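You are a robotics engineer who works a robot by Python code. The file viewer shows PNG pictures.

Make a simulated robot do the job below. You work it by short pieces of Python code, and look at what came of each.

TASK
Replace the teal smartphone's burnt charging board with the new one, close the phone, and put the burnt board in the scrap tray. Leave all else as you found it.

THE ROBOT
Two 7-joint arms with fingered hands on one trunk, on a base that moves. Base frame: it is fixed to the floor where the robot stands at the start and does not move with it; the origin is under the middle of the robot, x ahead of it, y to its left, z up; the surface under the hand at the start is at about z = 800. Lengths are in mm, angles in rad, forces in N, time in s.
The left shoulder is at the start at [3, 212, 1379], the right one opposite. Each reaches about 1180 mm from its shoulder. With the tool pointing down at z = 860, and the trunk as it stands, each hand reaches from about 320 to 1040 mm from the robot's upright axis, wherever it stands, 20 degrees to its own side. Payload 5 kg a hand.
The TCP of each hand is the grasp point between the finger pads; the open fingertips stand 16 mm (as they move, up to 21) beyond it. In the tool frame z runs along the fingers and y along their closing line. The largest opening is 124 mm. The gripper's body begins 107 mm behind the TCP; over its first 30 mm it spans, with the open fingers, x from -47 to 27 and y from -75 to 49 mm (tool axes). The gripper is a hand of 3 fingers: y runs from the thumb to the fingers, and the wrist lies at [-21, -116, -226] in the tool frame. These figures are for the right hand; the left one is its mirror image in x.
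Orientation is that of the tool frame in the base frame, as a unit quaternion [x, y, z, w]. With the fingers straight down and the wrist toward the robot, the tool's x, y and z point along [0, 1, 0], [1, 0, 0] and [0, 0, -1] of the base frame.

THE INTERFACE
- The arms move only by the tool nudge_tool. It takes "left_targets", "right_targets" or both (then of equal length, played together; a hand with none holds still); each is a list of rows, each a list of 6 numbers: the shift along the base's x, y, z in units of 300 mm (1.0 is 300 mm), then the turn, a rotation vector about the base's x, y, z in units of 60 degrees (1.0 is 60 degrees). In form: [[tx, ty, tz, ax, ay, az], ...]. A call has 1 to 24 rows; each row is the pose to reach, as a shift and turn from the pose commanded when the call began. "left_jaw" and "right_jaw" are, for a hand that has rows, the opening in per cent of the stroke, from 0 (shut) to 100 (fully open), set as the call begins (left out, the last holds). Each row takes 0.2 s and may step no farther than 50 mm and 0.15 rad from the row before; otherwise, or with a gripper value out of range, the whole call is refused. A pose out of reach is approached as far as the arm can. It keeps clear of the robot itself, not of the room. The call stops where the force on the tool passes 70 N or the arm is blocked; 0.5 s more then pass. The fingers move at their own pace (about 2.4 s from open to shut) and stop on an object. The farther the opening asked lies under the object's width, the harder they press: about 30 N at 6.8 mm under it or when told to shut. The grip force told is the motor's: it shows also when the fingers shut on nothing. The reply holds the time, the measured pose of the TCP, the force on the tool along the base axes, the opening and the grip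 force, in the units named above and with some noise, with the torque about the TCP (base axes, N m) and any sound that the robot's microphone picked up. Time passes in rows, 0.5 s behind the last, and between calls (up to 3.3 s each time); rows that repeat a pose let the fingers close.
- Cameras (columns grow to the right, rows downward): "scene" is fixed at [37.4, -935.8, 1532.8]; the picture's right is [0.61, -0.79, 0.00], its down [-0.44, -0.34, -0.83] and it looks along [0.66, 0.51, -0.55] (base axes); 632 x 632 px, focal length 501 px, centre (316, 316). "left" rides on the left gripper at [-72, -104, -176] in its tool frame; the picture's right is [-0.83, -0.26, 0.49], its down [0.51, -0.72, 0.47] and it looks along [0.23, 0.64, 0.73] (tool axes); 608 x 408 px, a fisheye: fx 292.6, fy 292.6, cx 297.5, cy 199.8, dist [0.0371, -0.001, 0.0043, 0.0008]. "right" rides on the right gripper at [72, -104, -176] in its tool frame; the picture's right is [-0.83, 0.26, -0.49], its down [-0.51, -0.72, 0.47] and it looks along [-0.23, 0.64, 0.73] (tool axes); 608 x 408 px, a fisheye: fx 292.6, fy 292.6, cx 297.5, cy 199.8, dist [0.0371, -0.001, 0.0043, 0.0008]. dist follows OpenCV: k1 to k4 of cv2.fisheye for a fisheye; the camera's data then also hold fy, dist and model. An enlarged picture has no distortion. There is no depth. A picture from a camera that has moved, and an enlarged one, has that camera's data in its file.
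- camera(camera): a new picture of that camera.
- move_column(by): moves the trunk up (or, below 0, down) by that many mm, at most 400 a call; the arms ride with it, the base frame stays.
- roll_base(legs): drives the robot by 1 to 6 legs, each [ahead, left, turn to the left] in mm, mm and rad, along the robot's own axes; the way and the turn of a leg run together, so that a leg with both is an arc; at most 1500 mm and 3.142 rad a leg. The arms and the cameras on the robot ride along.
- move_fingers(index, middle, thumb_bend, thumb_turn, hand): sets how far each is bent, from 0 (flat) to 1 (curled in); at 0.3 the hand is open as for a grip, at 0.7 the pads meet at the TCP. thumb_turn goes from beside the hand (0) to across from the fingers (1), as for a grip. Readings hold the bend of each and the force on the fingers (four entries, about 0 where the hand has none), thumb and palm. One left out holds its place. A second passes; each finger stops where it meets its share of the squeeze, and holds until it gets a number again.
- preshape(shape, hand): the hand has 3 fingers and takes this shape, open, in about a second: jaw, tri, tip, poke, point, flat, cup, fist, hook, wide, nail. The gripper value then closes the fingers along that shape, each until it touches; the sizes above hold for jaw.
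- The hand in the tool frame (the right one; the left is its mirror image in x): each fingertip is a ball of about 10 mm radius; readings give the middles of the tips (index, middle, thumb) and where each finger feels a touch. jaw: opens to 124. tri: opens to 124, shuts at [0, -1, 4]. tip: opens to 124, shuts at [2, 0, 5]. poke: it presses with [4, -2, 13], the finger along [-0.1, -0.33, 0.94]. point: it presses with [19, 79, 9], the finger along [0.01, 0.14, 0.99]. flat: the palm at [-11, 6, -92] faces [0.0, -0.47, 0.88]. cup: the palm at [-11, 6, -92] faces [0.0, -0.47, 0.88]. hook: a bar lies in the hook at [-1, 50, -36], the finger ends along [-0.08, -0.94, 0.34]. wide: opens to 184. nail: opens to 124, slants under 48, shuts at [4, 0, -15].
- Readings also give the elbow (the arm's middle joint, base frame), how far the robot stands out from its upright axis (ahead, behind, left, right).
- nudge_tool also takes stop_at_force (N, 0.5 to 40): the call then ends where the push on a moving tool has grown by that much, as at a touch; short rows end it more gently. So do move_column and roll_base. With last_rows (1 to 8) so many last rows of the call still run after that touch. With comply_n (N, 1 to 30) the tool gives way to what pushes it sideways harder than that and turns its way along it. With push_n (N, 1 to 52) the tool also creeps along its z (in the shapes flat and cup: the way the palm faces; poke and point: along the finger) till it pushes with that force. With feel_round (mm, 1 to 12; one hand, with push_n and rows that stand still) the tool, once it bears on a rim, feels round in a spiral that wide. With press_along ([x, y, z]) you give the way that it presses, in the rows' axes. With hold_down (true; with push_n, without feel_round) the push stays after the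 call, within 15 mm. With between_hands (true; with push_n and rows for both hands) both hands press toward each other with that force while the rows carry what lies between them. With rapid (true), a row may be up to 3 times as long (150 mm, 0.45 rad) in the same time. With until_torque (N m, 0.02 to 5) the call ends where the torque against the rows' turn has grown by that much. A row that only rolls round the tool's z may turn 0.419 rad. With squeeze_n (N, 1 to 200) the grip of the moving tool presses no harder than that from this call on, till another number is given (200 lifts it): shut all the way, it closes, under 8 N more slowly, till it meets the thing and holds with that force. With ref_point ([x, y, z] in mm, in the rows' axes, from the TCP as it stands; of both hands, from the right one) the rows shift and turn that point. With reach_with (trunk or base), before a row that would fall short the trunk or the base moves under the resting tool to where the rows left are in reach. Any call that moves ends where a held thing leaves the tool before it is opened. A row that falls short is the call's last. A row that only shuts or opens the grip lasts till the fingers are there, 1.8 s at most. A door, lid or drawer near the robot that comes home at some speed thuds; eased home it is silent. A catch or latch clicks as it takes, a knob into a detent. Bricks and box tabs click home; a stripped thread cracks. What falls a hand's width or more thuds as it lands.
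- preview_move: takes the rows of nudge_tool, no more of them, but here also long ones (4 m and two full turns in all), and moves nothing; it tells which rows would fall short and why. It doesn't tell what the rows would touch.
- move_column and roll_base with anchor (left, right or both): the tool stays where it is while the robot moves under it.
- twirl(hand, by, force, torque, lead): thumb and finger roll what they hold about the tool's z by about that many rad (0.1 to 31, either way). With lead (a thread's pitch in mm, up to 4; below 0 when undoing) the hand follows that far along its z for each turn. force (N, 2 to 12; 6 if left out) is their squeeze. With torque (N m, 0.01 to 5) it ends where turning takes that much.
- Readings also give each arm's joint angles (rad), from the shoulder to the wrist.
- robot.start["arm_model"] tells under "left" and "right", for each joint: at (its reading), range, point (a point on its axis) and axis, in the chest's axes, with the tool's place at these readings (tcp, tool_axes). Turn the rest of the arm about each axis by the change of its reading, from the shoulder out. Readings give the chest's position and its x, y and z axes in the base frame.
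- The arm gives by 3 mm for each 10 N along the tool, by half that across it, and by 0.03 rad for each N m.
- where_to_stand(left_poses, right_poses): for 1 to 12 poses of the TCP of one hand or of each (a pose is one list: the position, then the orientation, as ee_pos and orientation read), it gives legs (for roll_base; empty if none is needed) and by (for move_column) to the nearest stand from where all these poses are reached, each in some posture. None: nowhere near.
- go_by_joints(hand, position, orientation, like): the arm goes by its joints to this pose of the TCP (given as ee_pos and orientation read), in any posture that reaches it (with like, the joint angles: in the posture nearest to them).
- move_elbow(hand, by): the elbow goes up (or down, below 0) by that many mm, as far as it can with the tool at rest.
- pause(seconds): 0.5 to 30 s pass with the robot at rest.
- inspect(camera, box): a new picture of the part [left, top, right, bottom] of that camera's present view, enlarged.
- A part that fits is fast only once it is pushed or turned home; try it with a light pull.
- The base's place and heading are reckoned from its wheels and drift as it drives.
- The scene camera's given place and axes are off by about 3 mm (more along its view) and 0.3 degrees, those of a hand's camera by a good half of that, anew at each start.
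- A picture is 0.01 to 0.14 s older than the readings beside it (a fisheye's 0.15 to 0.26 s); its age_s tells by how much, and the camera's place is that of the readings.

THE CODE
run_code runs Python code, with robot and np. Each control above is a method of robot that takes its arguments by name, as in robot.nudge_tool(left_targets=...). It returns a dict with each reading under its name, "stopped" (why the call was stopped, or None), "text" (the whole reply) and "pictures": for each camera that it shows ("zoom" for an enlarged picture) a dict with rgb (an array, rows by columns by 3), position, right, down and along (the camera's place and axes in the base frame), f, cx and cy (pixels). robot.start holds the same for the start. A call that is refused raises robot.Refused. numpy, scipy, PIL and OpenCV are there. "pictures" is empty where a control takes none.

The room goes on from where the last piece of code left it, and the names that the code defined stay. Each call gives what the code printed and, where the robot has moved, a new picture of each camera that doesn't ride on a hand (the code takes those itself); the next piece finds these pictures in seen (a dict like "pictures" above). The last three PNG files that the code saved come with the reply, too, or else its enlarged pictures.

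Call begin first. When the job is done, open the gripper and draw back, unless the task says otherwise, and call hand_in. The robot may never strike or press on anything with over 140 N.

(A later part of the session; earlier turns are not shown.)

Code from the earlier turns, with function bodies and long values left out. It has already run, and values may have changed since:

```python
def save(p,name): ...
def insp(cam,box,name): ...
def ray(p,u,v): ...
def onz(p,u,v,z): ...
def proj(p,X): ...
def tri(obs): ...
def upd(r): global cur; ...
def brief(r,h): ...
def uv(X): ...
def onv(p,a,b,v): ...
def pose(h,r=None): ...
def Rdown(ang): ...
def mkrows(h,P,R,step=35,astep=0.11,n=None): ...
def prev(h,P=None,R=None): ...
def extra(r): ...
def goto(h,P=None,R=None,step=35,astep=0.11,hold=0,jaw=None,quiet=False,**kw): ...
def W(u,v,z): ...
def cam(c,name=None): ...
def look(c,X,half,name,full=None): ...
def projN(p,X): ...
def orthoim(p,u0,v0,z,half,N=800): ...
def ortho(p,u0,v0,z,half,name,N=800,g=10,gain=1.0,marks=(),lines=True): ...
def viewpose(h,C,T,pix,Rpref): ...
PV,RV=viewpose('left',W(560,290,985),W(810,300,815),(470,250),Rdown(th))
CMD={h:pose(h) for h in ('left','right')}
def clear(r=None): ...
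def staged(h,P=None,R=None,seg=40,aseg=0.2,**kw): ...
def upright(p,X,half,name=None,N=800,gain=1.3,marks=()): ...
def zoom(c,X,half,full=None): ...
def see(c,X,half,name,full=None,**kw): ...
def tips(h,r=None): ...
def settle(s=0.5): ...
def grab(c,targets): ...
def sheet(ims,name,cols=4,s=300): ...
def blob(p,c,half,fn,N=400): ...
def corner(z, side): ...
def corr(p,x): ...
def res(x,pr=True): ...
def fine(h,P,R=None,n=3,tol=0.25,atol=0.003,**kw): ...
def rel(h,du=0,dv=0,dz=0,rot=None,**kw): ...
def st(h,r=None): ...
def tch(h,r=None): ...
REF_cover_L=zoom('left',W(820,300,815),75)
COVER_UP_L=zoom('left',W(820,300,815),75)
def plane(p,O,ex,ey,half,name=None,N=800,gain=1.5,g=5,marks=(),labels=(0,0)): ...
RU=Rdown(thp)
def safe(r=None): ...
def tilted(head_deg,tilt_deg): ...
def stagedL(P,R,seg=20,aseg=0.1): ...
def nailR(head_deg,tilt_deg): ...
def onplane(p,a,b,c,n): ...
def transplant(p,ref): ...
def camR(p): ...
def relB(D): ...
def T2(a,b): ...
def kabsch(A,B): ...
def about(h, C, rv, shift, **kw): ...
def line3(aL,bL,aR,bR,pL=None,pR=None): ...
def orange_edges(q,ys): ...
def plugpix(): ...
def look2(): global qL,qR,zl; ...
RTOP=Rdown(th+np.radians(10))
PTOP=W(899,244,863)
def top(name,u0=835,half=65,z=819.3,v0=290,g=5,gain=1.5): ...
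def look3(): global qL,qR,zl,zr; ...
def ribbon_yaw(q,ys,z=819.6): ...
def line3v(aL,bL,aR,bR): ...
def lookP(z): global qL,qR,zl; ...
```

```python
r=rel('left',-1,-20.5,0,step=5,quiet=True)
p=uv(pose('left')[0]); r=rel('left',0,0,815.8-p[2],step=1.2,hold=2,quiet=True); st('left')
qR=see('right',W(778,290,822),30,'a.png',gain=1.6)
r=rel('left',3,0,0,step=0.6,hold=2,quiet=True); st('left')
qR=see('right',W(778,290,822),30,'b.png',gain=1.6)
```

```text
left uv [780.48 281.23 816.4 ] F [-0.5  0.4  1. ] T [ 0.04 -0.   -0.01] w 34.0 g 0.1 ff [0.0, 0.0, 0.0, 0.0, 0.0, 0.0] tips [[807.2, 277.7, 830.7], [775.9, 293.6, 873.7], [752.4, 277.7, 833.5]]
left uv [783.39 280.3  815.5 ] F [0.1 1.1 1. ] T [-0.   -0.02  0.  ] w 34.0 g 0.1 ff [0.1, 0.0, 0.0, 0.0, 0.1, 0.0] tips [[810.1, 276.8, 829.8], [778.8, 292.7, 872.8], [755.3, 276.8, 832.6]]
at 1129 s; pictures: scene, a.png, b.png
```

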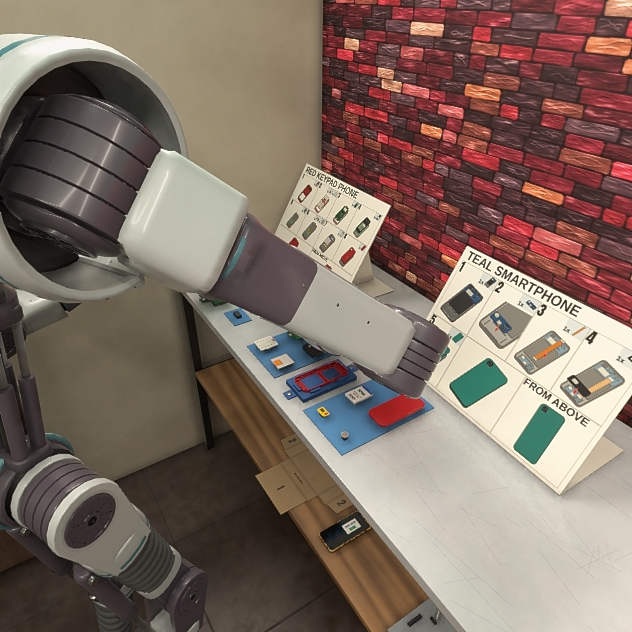

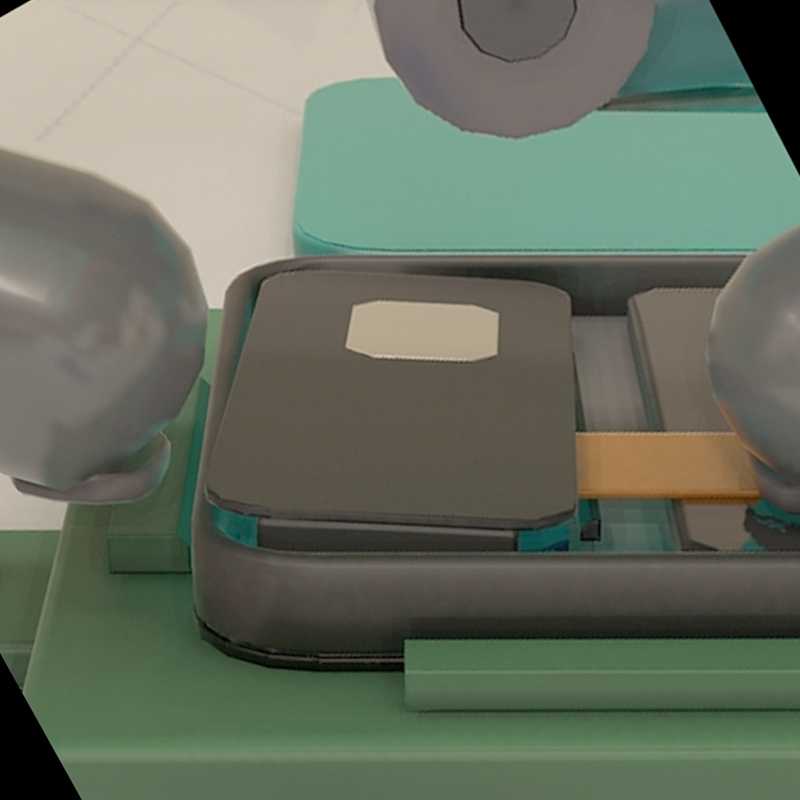

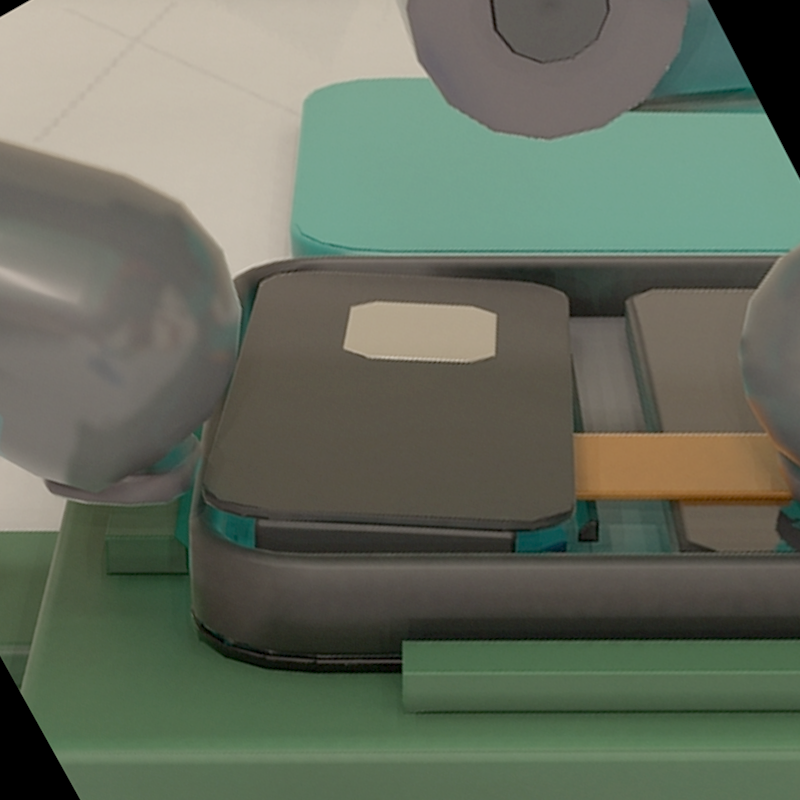

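```python
r=rel('left',2.0,0,0,step=0.4,hold=2,quiet=True); st('left')
qR=see('right',W(778,290,822),30,'a.png',gain=1.6)
if 'heard' not in r['text']:
    r=rel('left',1.0,0,0,step=0.4,hold=2,quiet=True); st('left')
    qR=see('right',W(778,290,822),30,'b.png',gain=1.6)
```

```text
left uv [784.82 281.06 816.  ] F [-0.3  0.2 -0.7] T [-0.02 -0.03 -0.03] w 34.0 g 0.1 ff [0.0, 0.1, 0.0, 0.0, 0.0, 0.0] tips [[811.6, 277.6, 830.3], [780.3, 293.4, 873.3], [756.8, 277.5, 833.1]]
left uv [784.72 281.02 816.  ] F [-0.1  1.4 -0.6] T [-0.03  0.01  0.01] w 34.0 g 0.1 ff [0.1, 0.0, 0.0, 0.1, 0.0, 0.0] tips [[811.5, 277.5, 830.3], [780.2, 293.4, 873.3], [756.7, 277.5, 833.1]]
at 1131 s; pictures: scene, a.png, b.png
```

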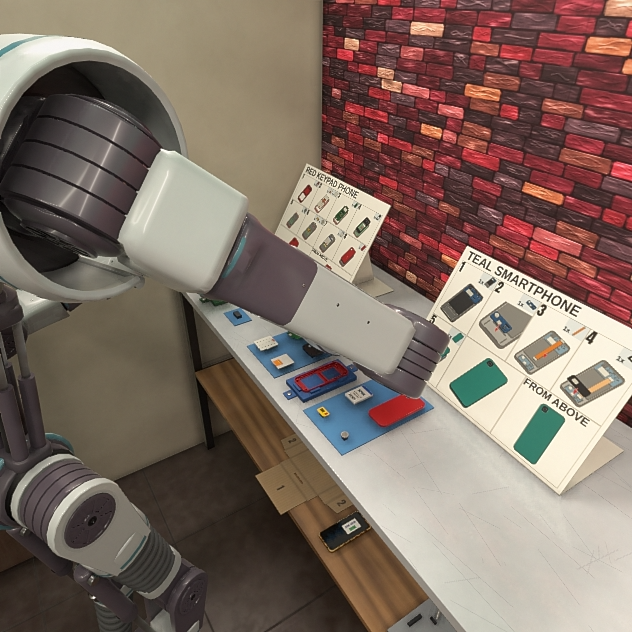

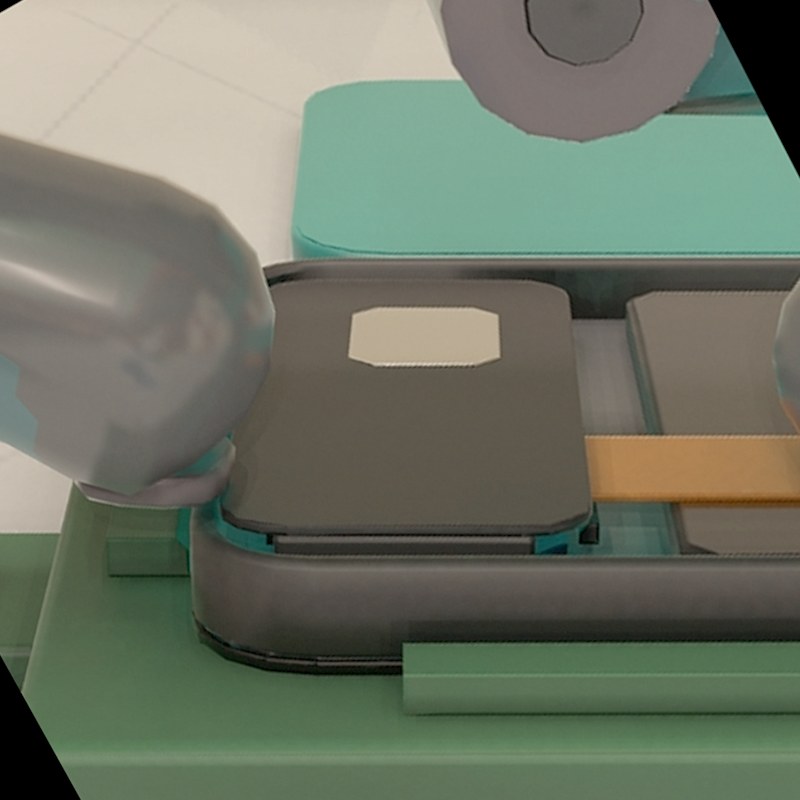

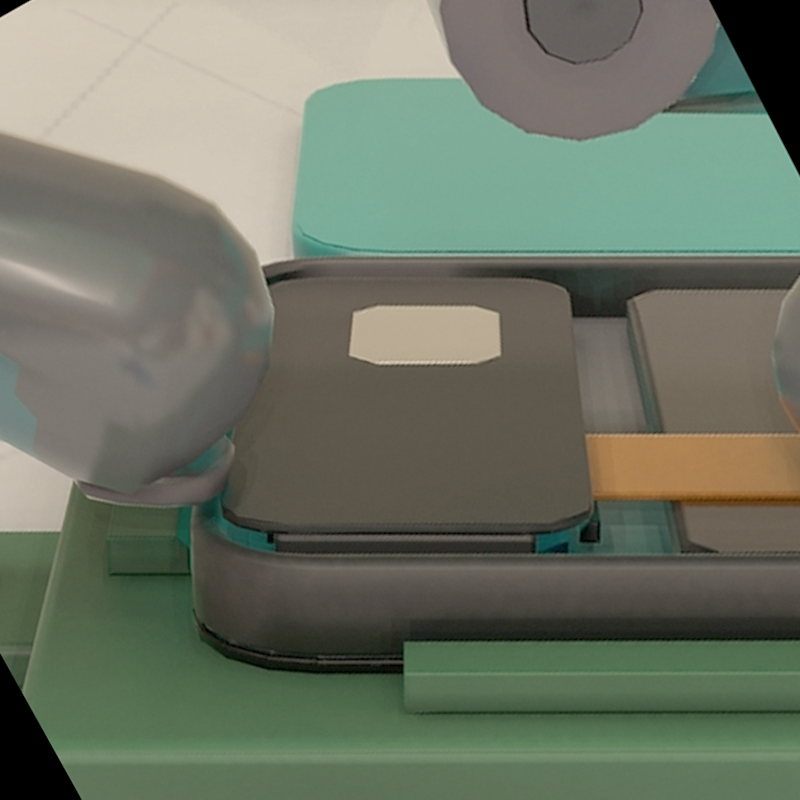

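```python
r=rel('left',1.0,0,0,step=0.4,hold=2,quiet=True); st('left')
lookP(820.2)
```

```text
left uv [787.14 280.86 815.9 ] F [ 0.4  0.  -0.5] T [0.02 0.02 0.  ] w 34.0 g 0.2 ff [0.1, 0.1, 0.0, 0.0, 0.1, 0.0] tips [[813.9, 277.4, 830.2], [782.6, 293.2, 873.2], [759.1, 277.4, 833.0]]
at 1132 s; pictures: scene, a.png, b.png, c.png
```

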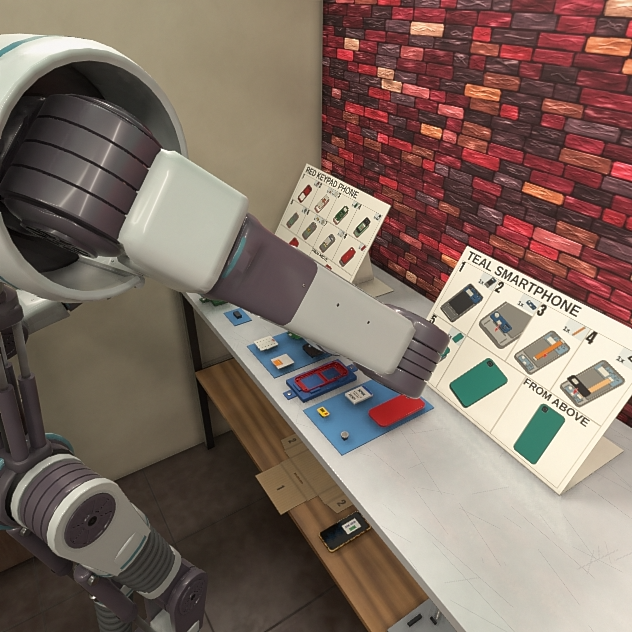

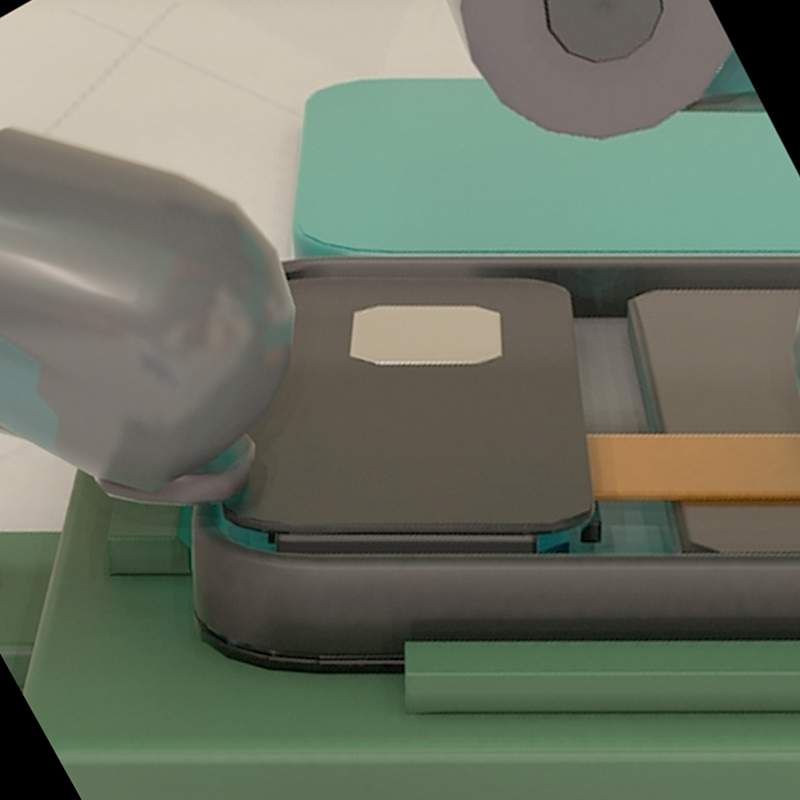

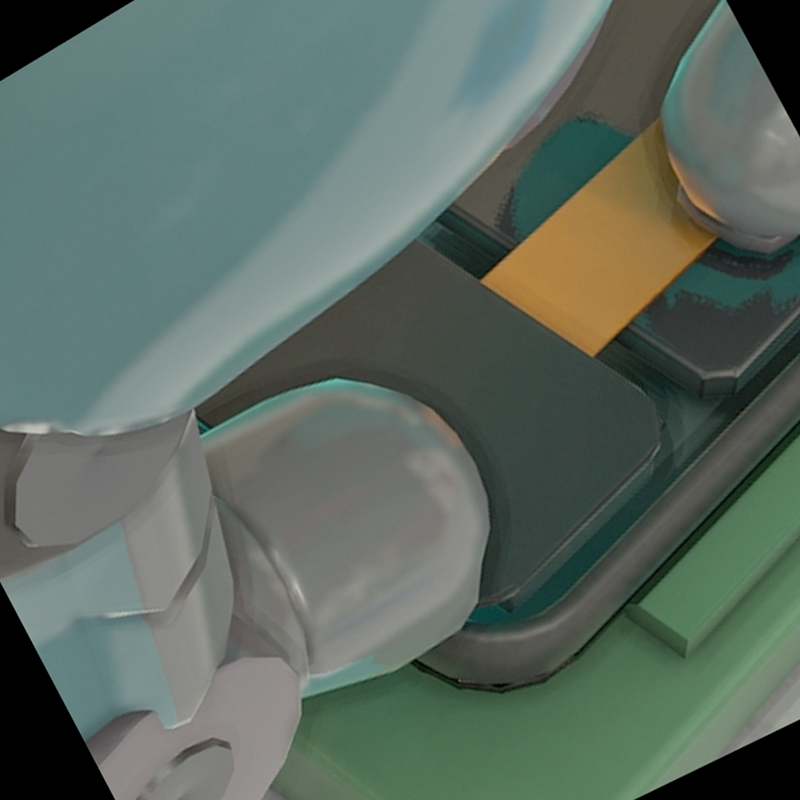

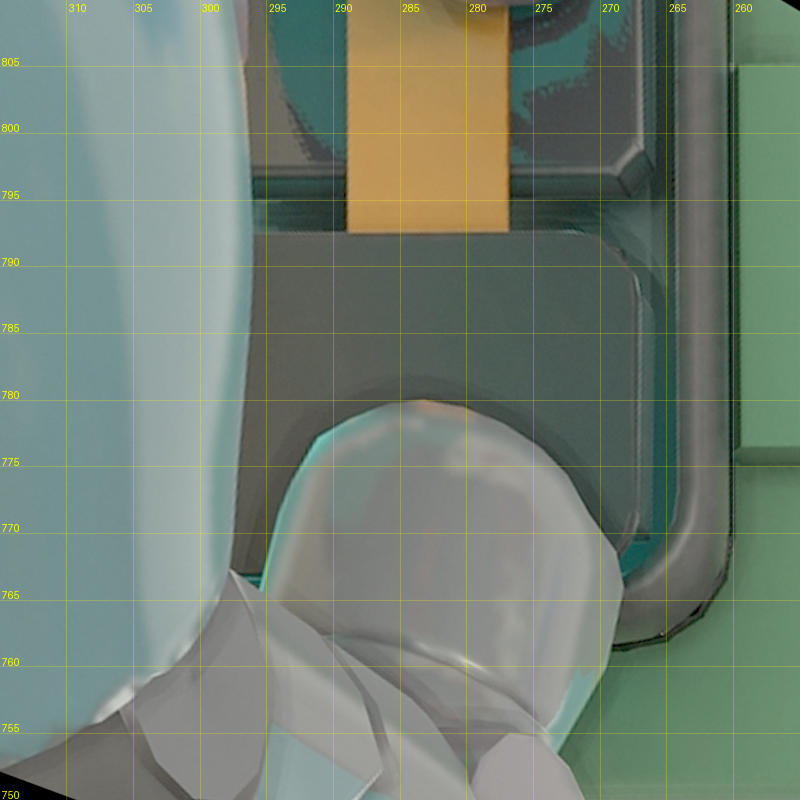

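```python
r=rel('left',-4.5,0,0,step=1,quiet=True)
about('left',W(807,278,820),W(0,np.radians(-1.3),0),W(0,0,0),step=0.5,astep=0.008,hold=2,quiet=True); st('left')
qR=see('right',W(778,290,822),30,'a.png',gain=1.6)
r=rel('left',2.0,0,0,step=0.4,hold=2,quiet=True); st('left')
qR=see('right',W(778,290,822),30,'b.png',gain=1.6)
```

```text
left uv [784.63 280.99 816.5 ] F [-0.4 -0.7 -0.7] T [ 0.   -0.03 -0.01] w 34.0 g 0.1 ff [0.0, 0.1, 0.0, 0.1, 0.0, 0.0] tips [[811.1, 277.5, 831.4], [778.9, 293.4, 873.7], [756.2, 277.5, 833.0]]
left uv [784.63 280.13 815.8 ] F [0.4 0.1 0.2] T [-0.02 -0.02  0.  ] w 34.0 g 0.1 ff [0.0, 0.1, 0.1, 0.1, 0.0, 0.0] tips [[811.1, 276.7, 830.7], [778.9, 292.6, 873.0], [756.2, 276.6, 832.3]]
at 1136 s; pictures: scene, a.png, b.png
```

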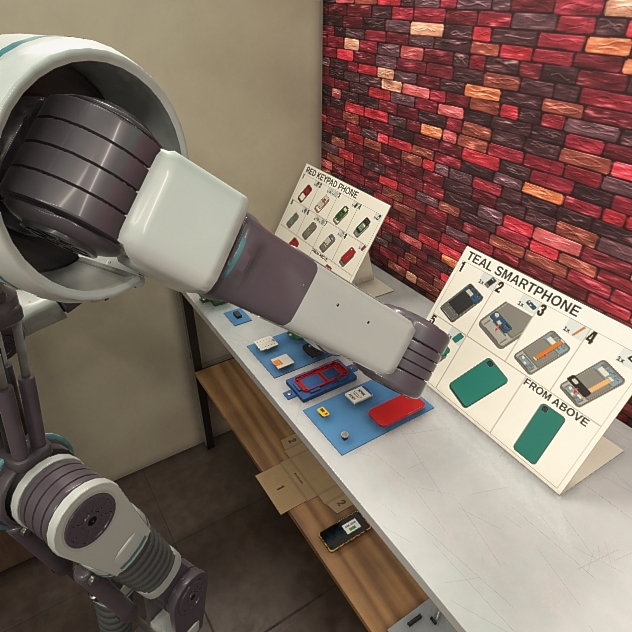

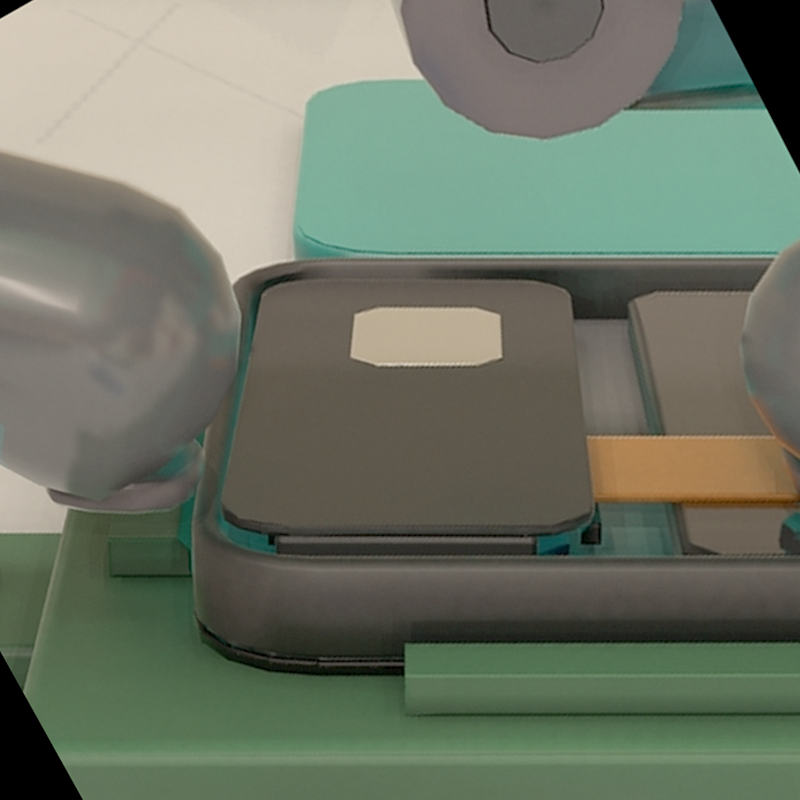

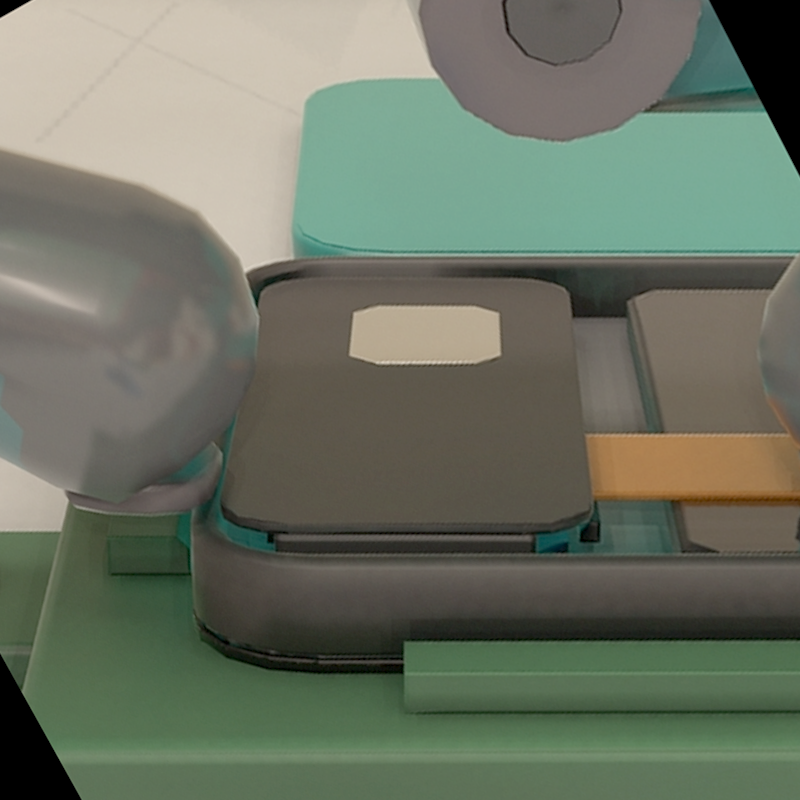

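```python
r=rel('left',1.6,0,-0.2,step=0.4,hold=2,quiet=True); st('left')
qR=see('right',W(778,290,822),30,'a.png',gain=1.6)
```

```text
left uv [786.78 280.95 815.7 ] F [0.7 0.2 0.5] T [ 0.   -0.01 -0.03] w 34.0 g 0.1 ff [0.0, 0.0, 0.0, 0.0, 0.1, 0.1] tips [[813.2, 277.5, 830.6], [781.0, 293.4, 872.9], [758.4, 277.4, 832.2]]
at 1138 s; pictures: scene, a.png
```

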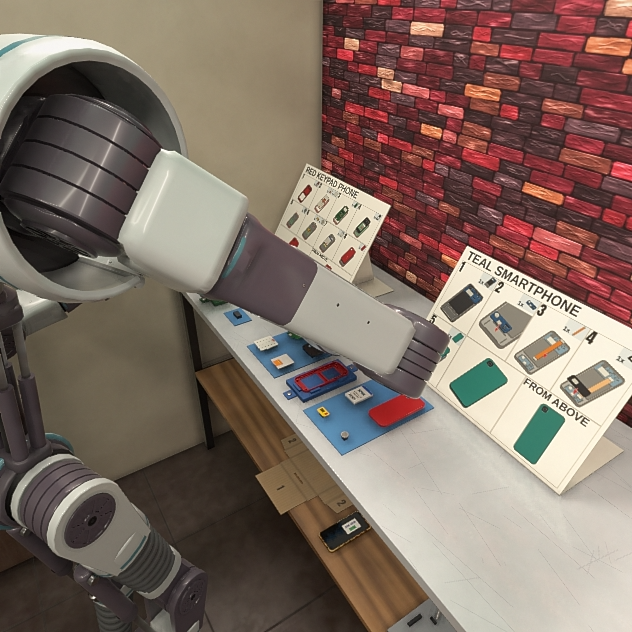

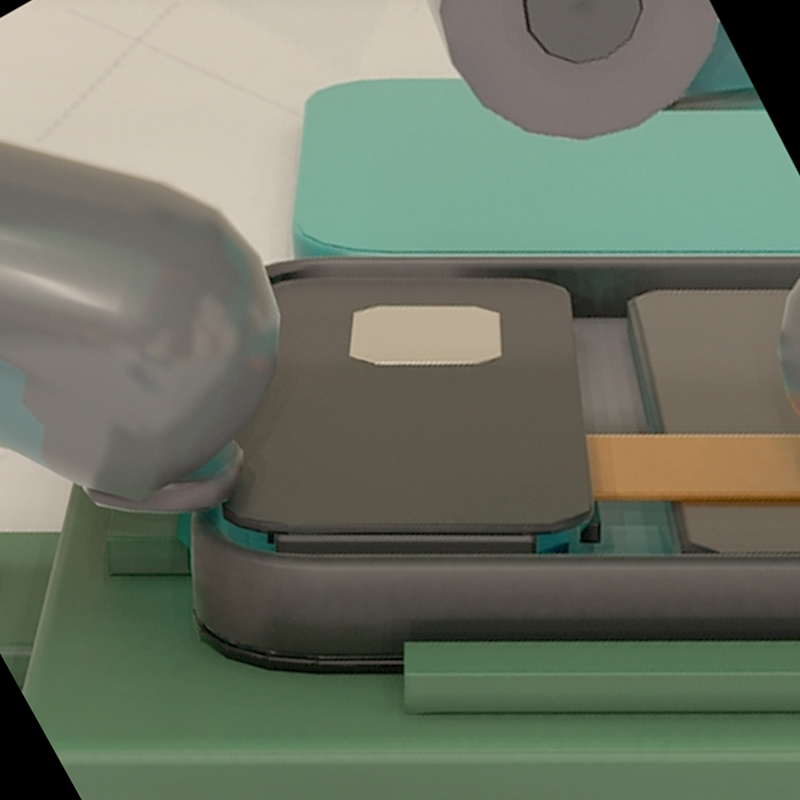

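```python
r=rel('left',1.2,0,-0.6,step=0.3,hold=2,quiet=True); st('left'); tch('left')
qR=see('right',W(778,290,822),30,'a.png',gain=1.6)
```

```text
left uv [787.59 281.36 814.2 ] F [-0.6 -0.4  0.4] T [-0.02  0.02 -0.01] w 34.0 g 0.0 ff [0.1, 0.0, 0.0, 0.0, 0.3, 0.1] tips [[814.1, 277.9, 829.0], [781.9, 293.9, 871.4], [759.2, 277.9, 830.7]]
  touch [None, None, [764.6, 283.2, 819.7]] meanF [-0.06 -0.34  0.08]
at 1140 s; pictures: scene, a.png
```

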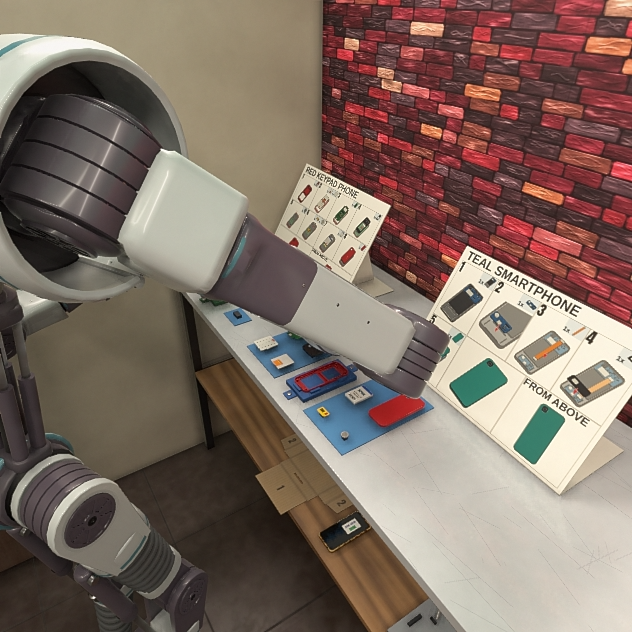

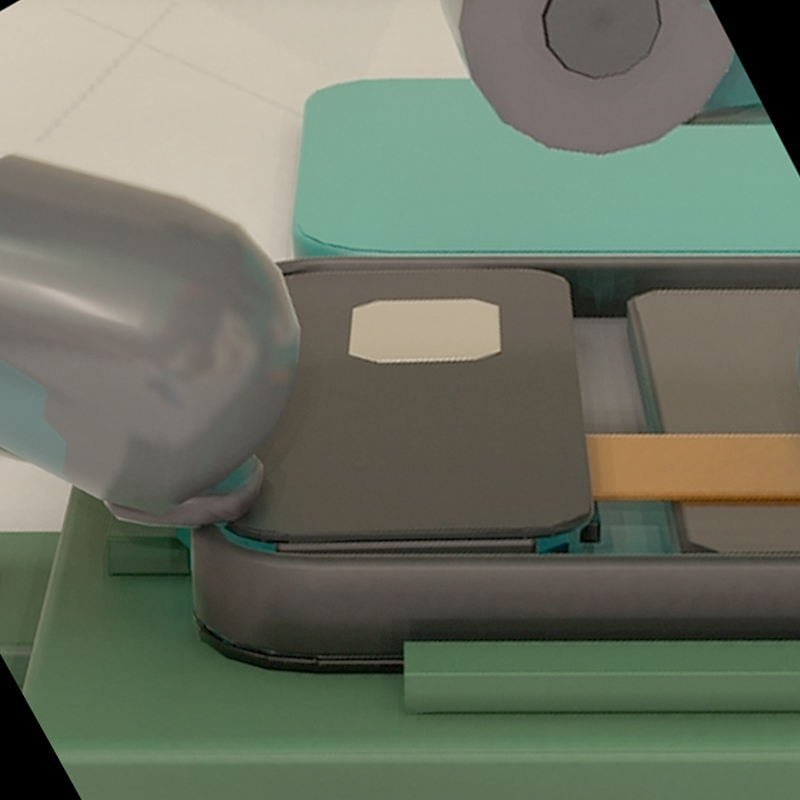

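```python
r=rel('left',1.6,0,0,step=0.3,hold=2,push_n=1.5,press_along=[0,0,-1],quiet=True); st('left'); tch('left')
qR=see('right',W(778,290,822),30,'a.png',gain=1.6)
```

```text
left uv [790.35 279.73 814.8 ] F [-1.4  0.   2.5] T [-0.01  0.06  0.01] w 33.1 g 0.0 ff [0.0, 0.0, 0.0, 0.0, 3.0, 0.1] tips [[816.0, 276.9, 828.1], [784.8, 292.2, 872.0], [763.0, 276.1, 831.0]]
  touch [None, None, [764.0, 275.9, 820.5]] meanF [-1.27  0.13  2.75]
at 1147 s; pictures: scene, a.png
```

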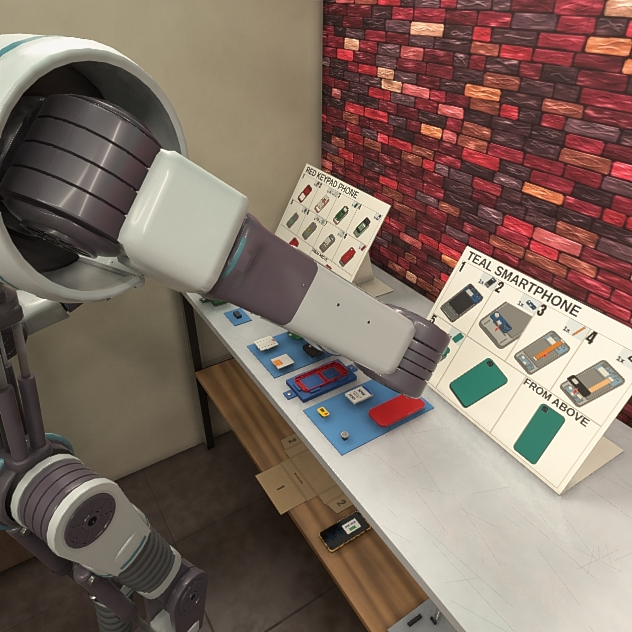

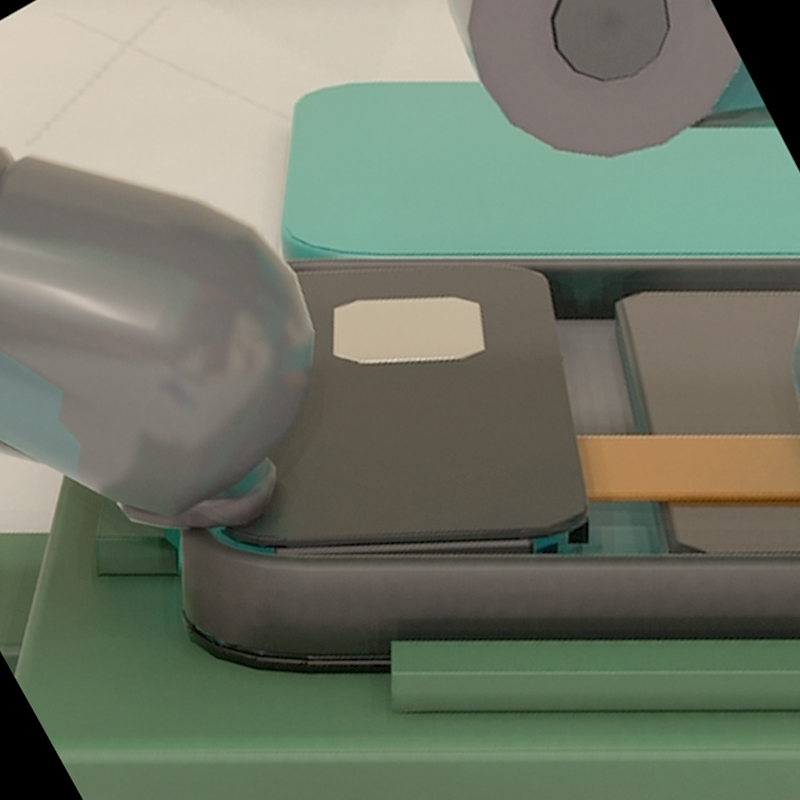

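```python
CMD['left']=pose('left')
rel('left',0,0,6,step=1.5,quiet=True)
t=uv(tips('left')[2]); rel('left',779-t[0],297-t[1],0,rot=(0,np.radians(-2),0),step=4,hold=1,quiet=True); st('left')
qR=see('right',W(778,290,822),30,'a.png',gain=1.6)
rel('left',0,0,-2,step=1,quiet=True)
r=goto('left',hold=12,push_n=4,press_along=[0,0,-1],quiet=True); st('left'); tch('left')
qR=see('right',W(778,290,822),30,'b.png',gain=1.6)
```

```text
left uv [807.21 302.13 821.1 ] F [-0.2 -0.2  0.4] T [-0.01 -0.   -0.03] w 33.5 g 0.0 ff [0.0, 0.1, 0.1, 0.0, 0.0, 0.1] tips [[832.3, 299.2, 835.5], [799.0, 314.4, 878.1], [778.6, 298.4, 836.3]]
   >> heard: snap
left uv [807.21 300.74 816.1 ] F [2.  0.2 4.9] T [-0.01  0.12 -0.01] w 33.5 g 0.0 ff [0.0, 0.1, 0.0, 0.1, 4.7, 0.0] tips [[832.3, 297.8, 830.5], [799.2, 313.1, 873.1], [779.3, 296.3, 829.9]]
  touch [None, None, [779.5, 297.3, 820.2]] meanF [ 0.61 -0.29  3.75]
at 1157 s; pictures: scene, a.png, b.png
```

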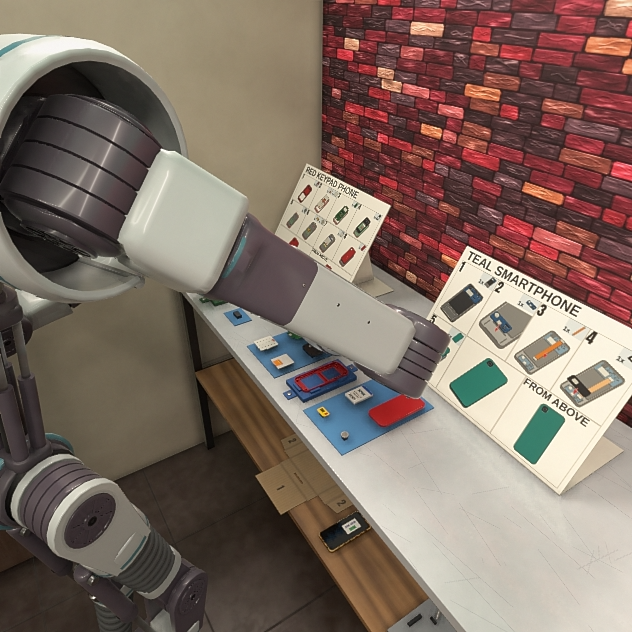

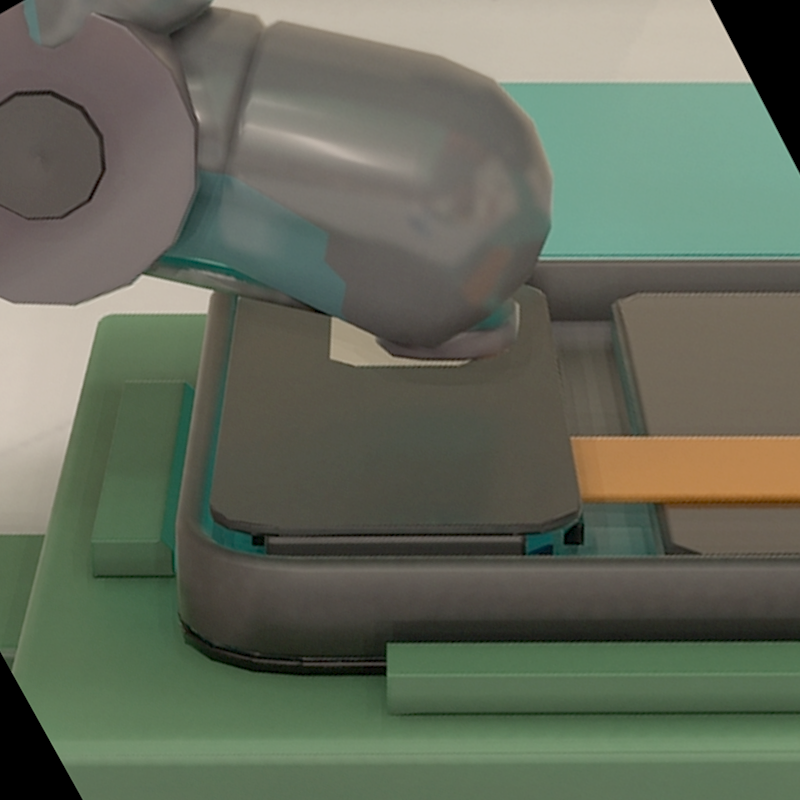

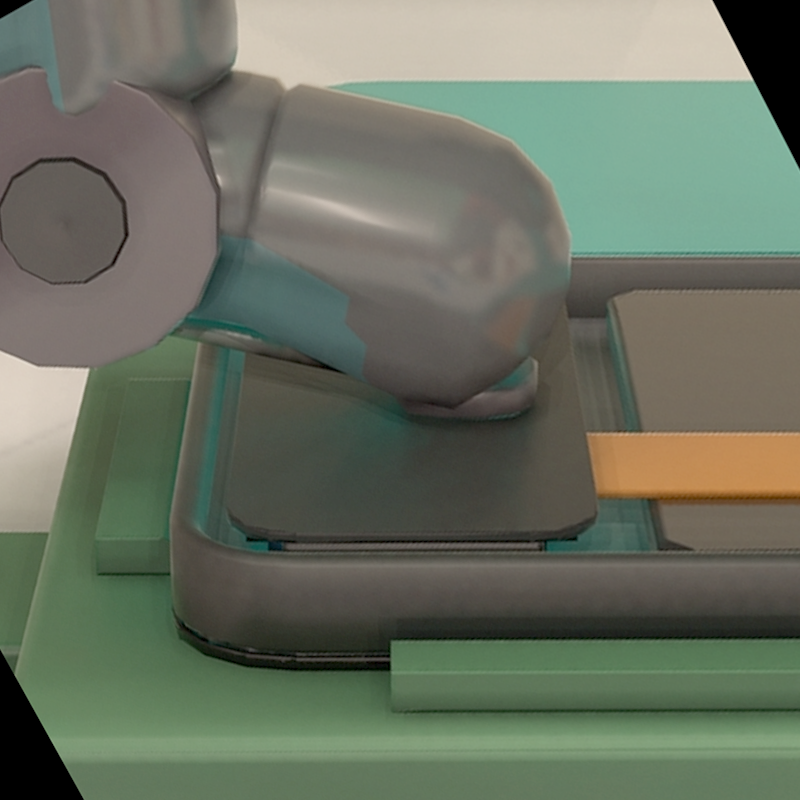

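```python
CMD['left']=pose('left')
rel('left',0,0,8,step=1.5,hold=1,quiet=True); st('left')
qR=see('right',W(778,290,822),30,'c.png',gain=1.6)
rel('left',0,0,40,step=10,quiet=True)
stagedL(W(770,340,915),RU)
r=upd(robot.preshape(shape='fist',hand='left')); extra(r)
stagedL(PV,RV); print(clear())
rel('right',0,0,20,quiet=True)
staged('right',PTOP+W(0,0,10),RTOP); settle(0.8)
zt=top('a.png',half=80,v0=298)
qL=see('left',W(822,298,822),50,'b.png',gain=1.7)
```

```text
left uv [806.96 301.4  823.2 ] F [ 0.  -0.1 -0.3] T [0.03 0.01 0.01] w 33.6 g 0.0 ff [0.1, 0.0, 0.0, 0.0, 0.1, 0.1] tips [[832.0, 298.5, 837.7], [798.7, 313.7, 880.1], [778.0, 297.5, 837.4]]
t=1162.6 left pos=[841.4  46.6 913.5] q=[0.824, 0.567, 0.002, 0.001] F=[0.3, -0.5, -0.3] T=[0.01, -0.01, 0.02] w=33.6 g=0.1 stop=None uv [770.61 341.01 913.5 ] elb [254. 266. 977.]
HALT t=1162.6 left pos=[841.4  46.6 913.5] q=[0.824, 0.567, 0.002, 0.001] F=[0.3, -0.5, -0.3] T=[0.01, -0.01, 0.02] w=33.6 g=0.1 stop=None [253.59 265.58 977.1 ] [ 796.31 -425.49 1073.2 ]
elbow [285.81 210.3  946.8 ] (np.float64(191.57044859214164), np.float64(334.6956521302095))
t=1163.9 left pos=[842.   46.1 913.6] q=[0.824, 0.567, 0.001, 0.0] F=[-0.1, -0.3, -0.6] T=[0.01, -0.04, 0.02] w=33.6 g=0.0 stop=None uv [771.35 340.75 913.6 ] elb [286. 210. 947.]
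t=1173.7 left pos=[828.6 120.7 921.8] q=[0.723, 0.6, 0.249, 0.236] F=[1.0, -0.2, -0.5] T=[0.0, -0.03, 0.0] w=0.0 g=0.0 stop=None uv [732.44 405.8  921.8 ] elb [157. 113. 918.]
(np.float64(256.52103738463336), np.float64(431.52103738463336))
t=1182.9 right pos=[928.8 -87.5 870.9] q=[0.769, 0.64, 0.002, 0.0] F=[-0.6, 0.5, 0.0] T=[0.0, 0.03, 0.03] w=0.1 g=0.1 stop=None uv [899.77 246.46 870.9 ] elb [ 834. -233. 1146.]
at 1184 s; pictures: scene, c.png, a.png, b.png
```

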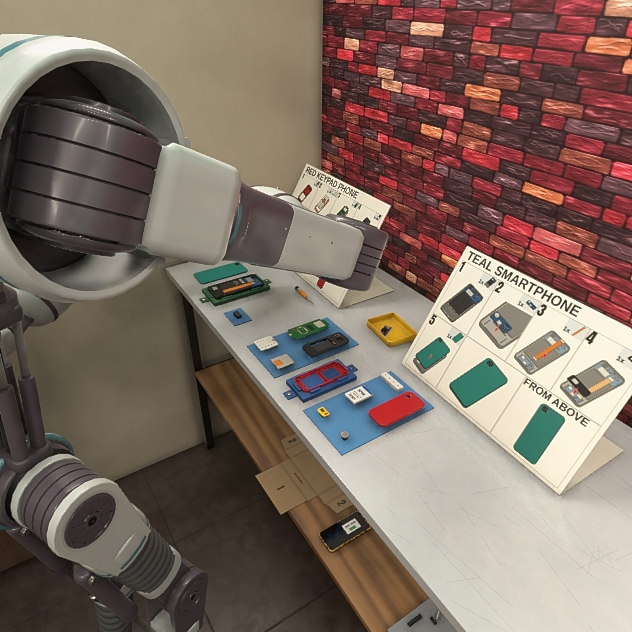

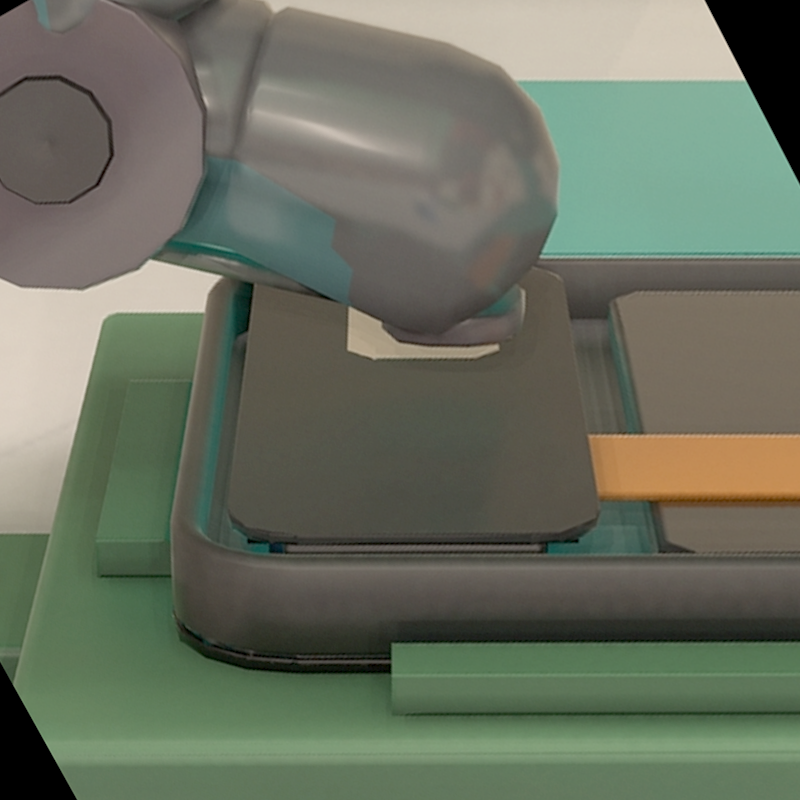

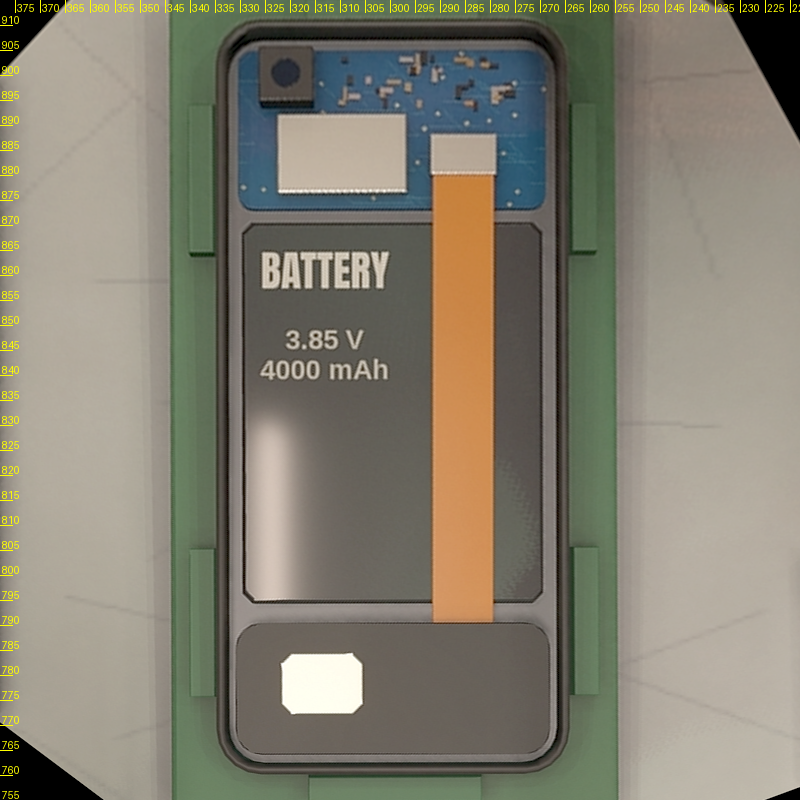

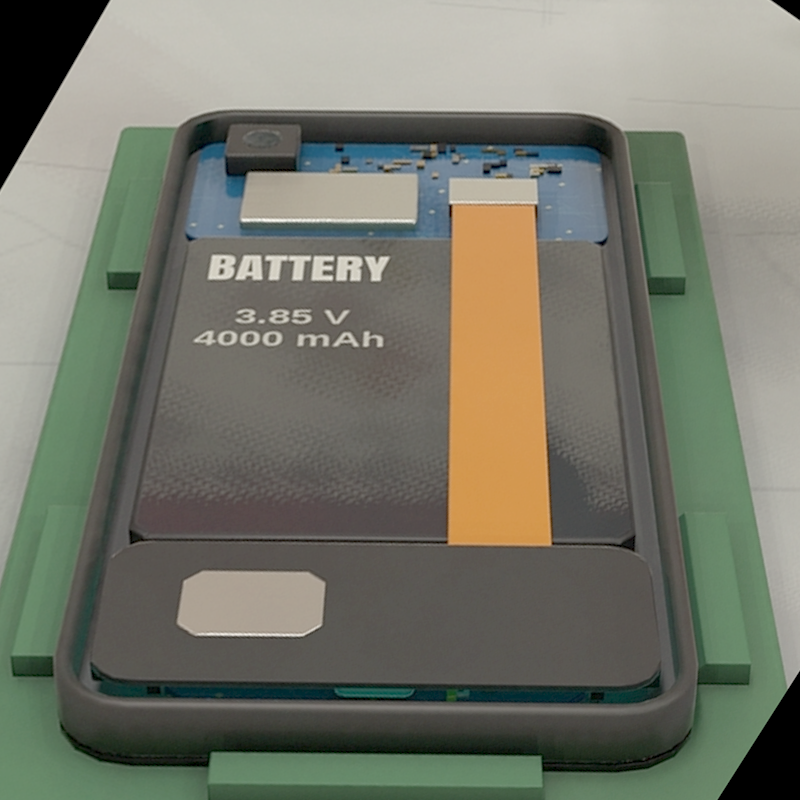

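```python
for nm_,fn_ in [(REF_cover_L,'a.png'),(COVER_UP_L,'b.png')]:
    print(type(nm_), uv(nm_['position']), nm_['rgb'].shape, nm_['f'])
    upright(nm_,W(822,298,822),50,fn_,gain=1.7)
pl=cam('left'); q=see('left',W(835,423,803),70,'c.png',pl,gain=1.4)
```

```text
<class 'dict'> [558.33 290.3  985.9 ] (608, 608, 3) 822.8
<class 'dict'> [558.45 290.55 985.9 ] (608, 608, 3) 822.8
at 1184 s; pictures: a.png, b.png, c.png
```

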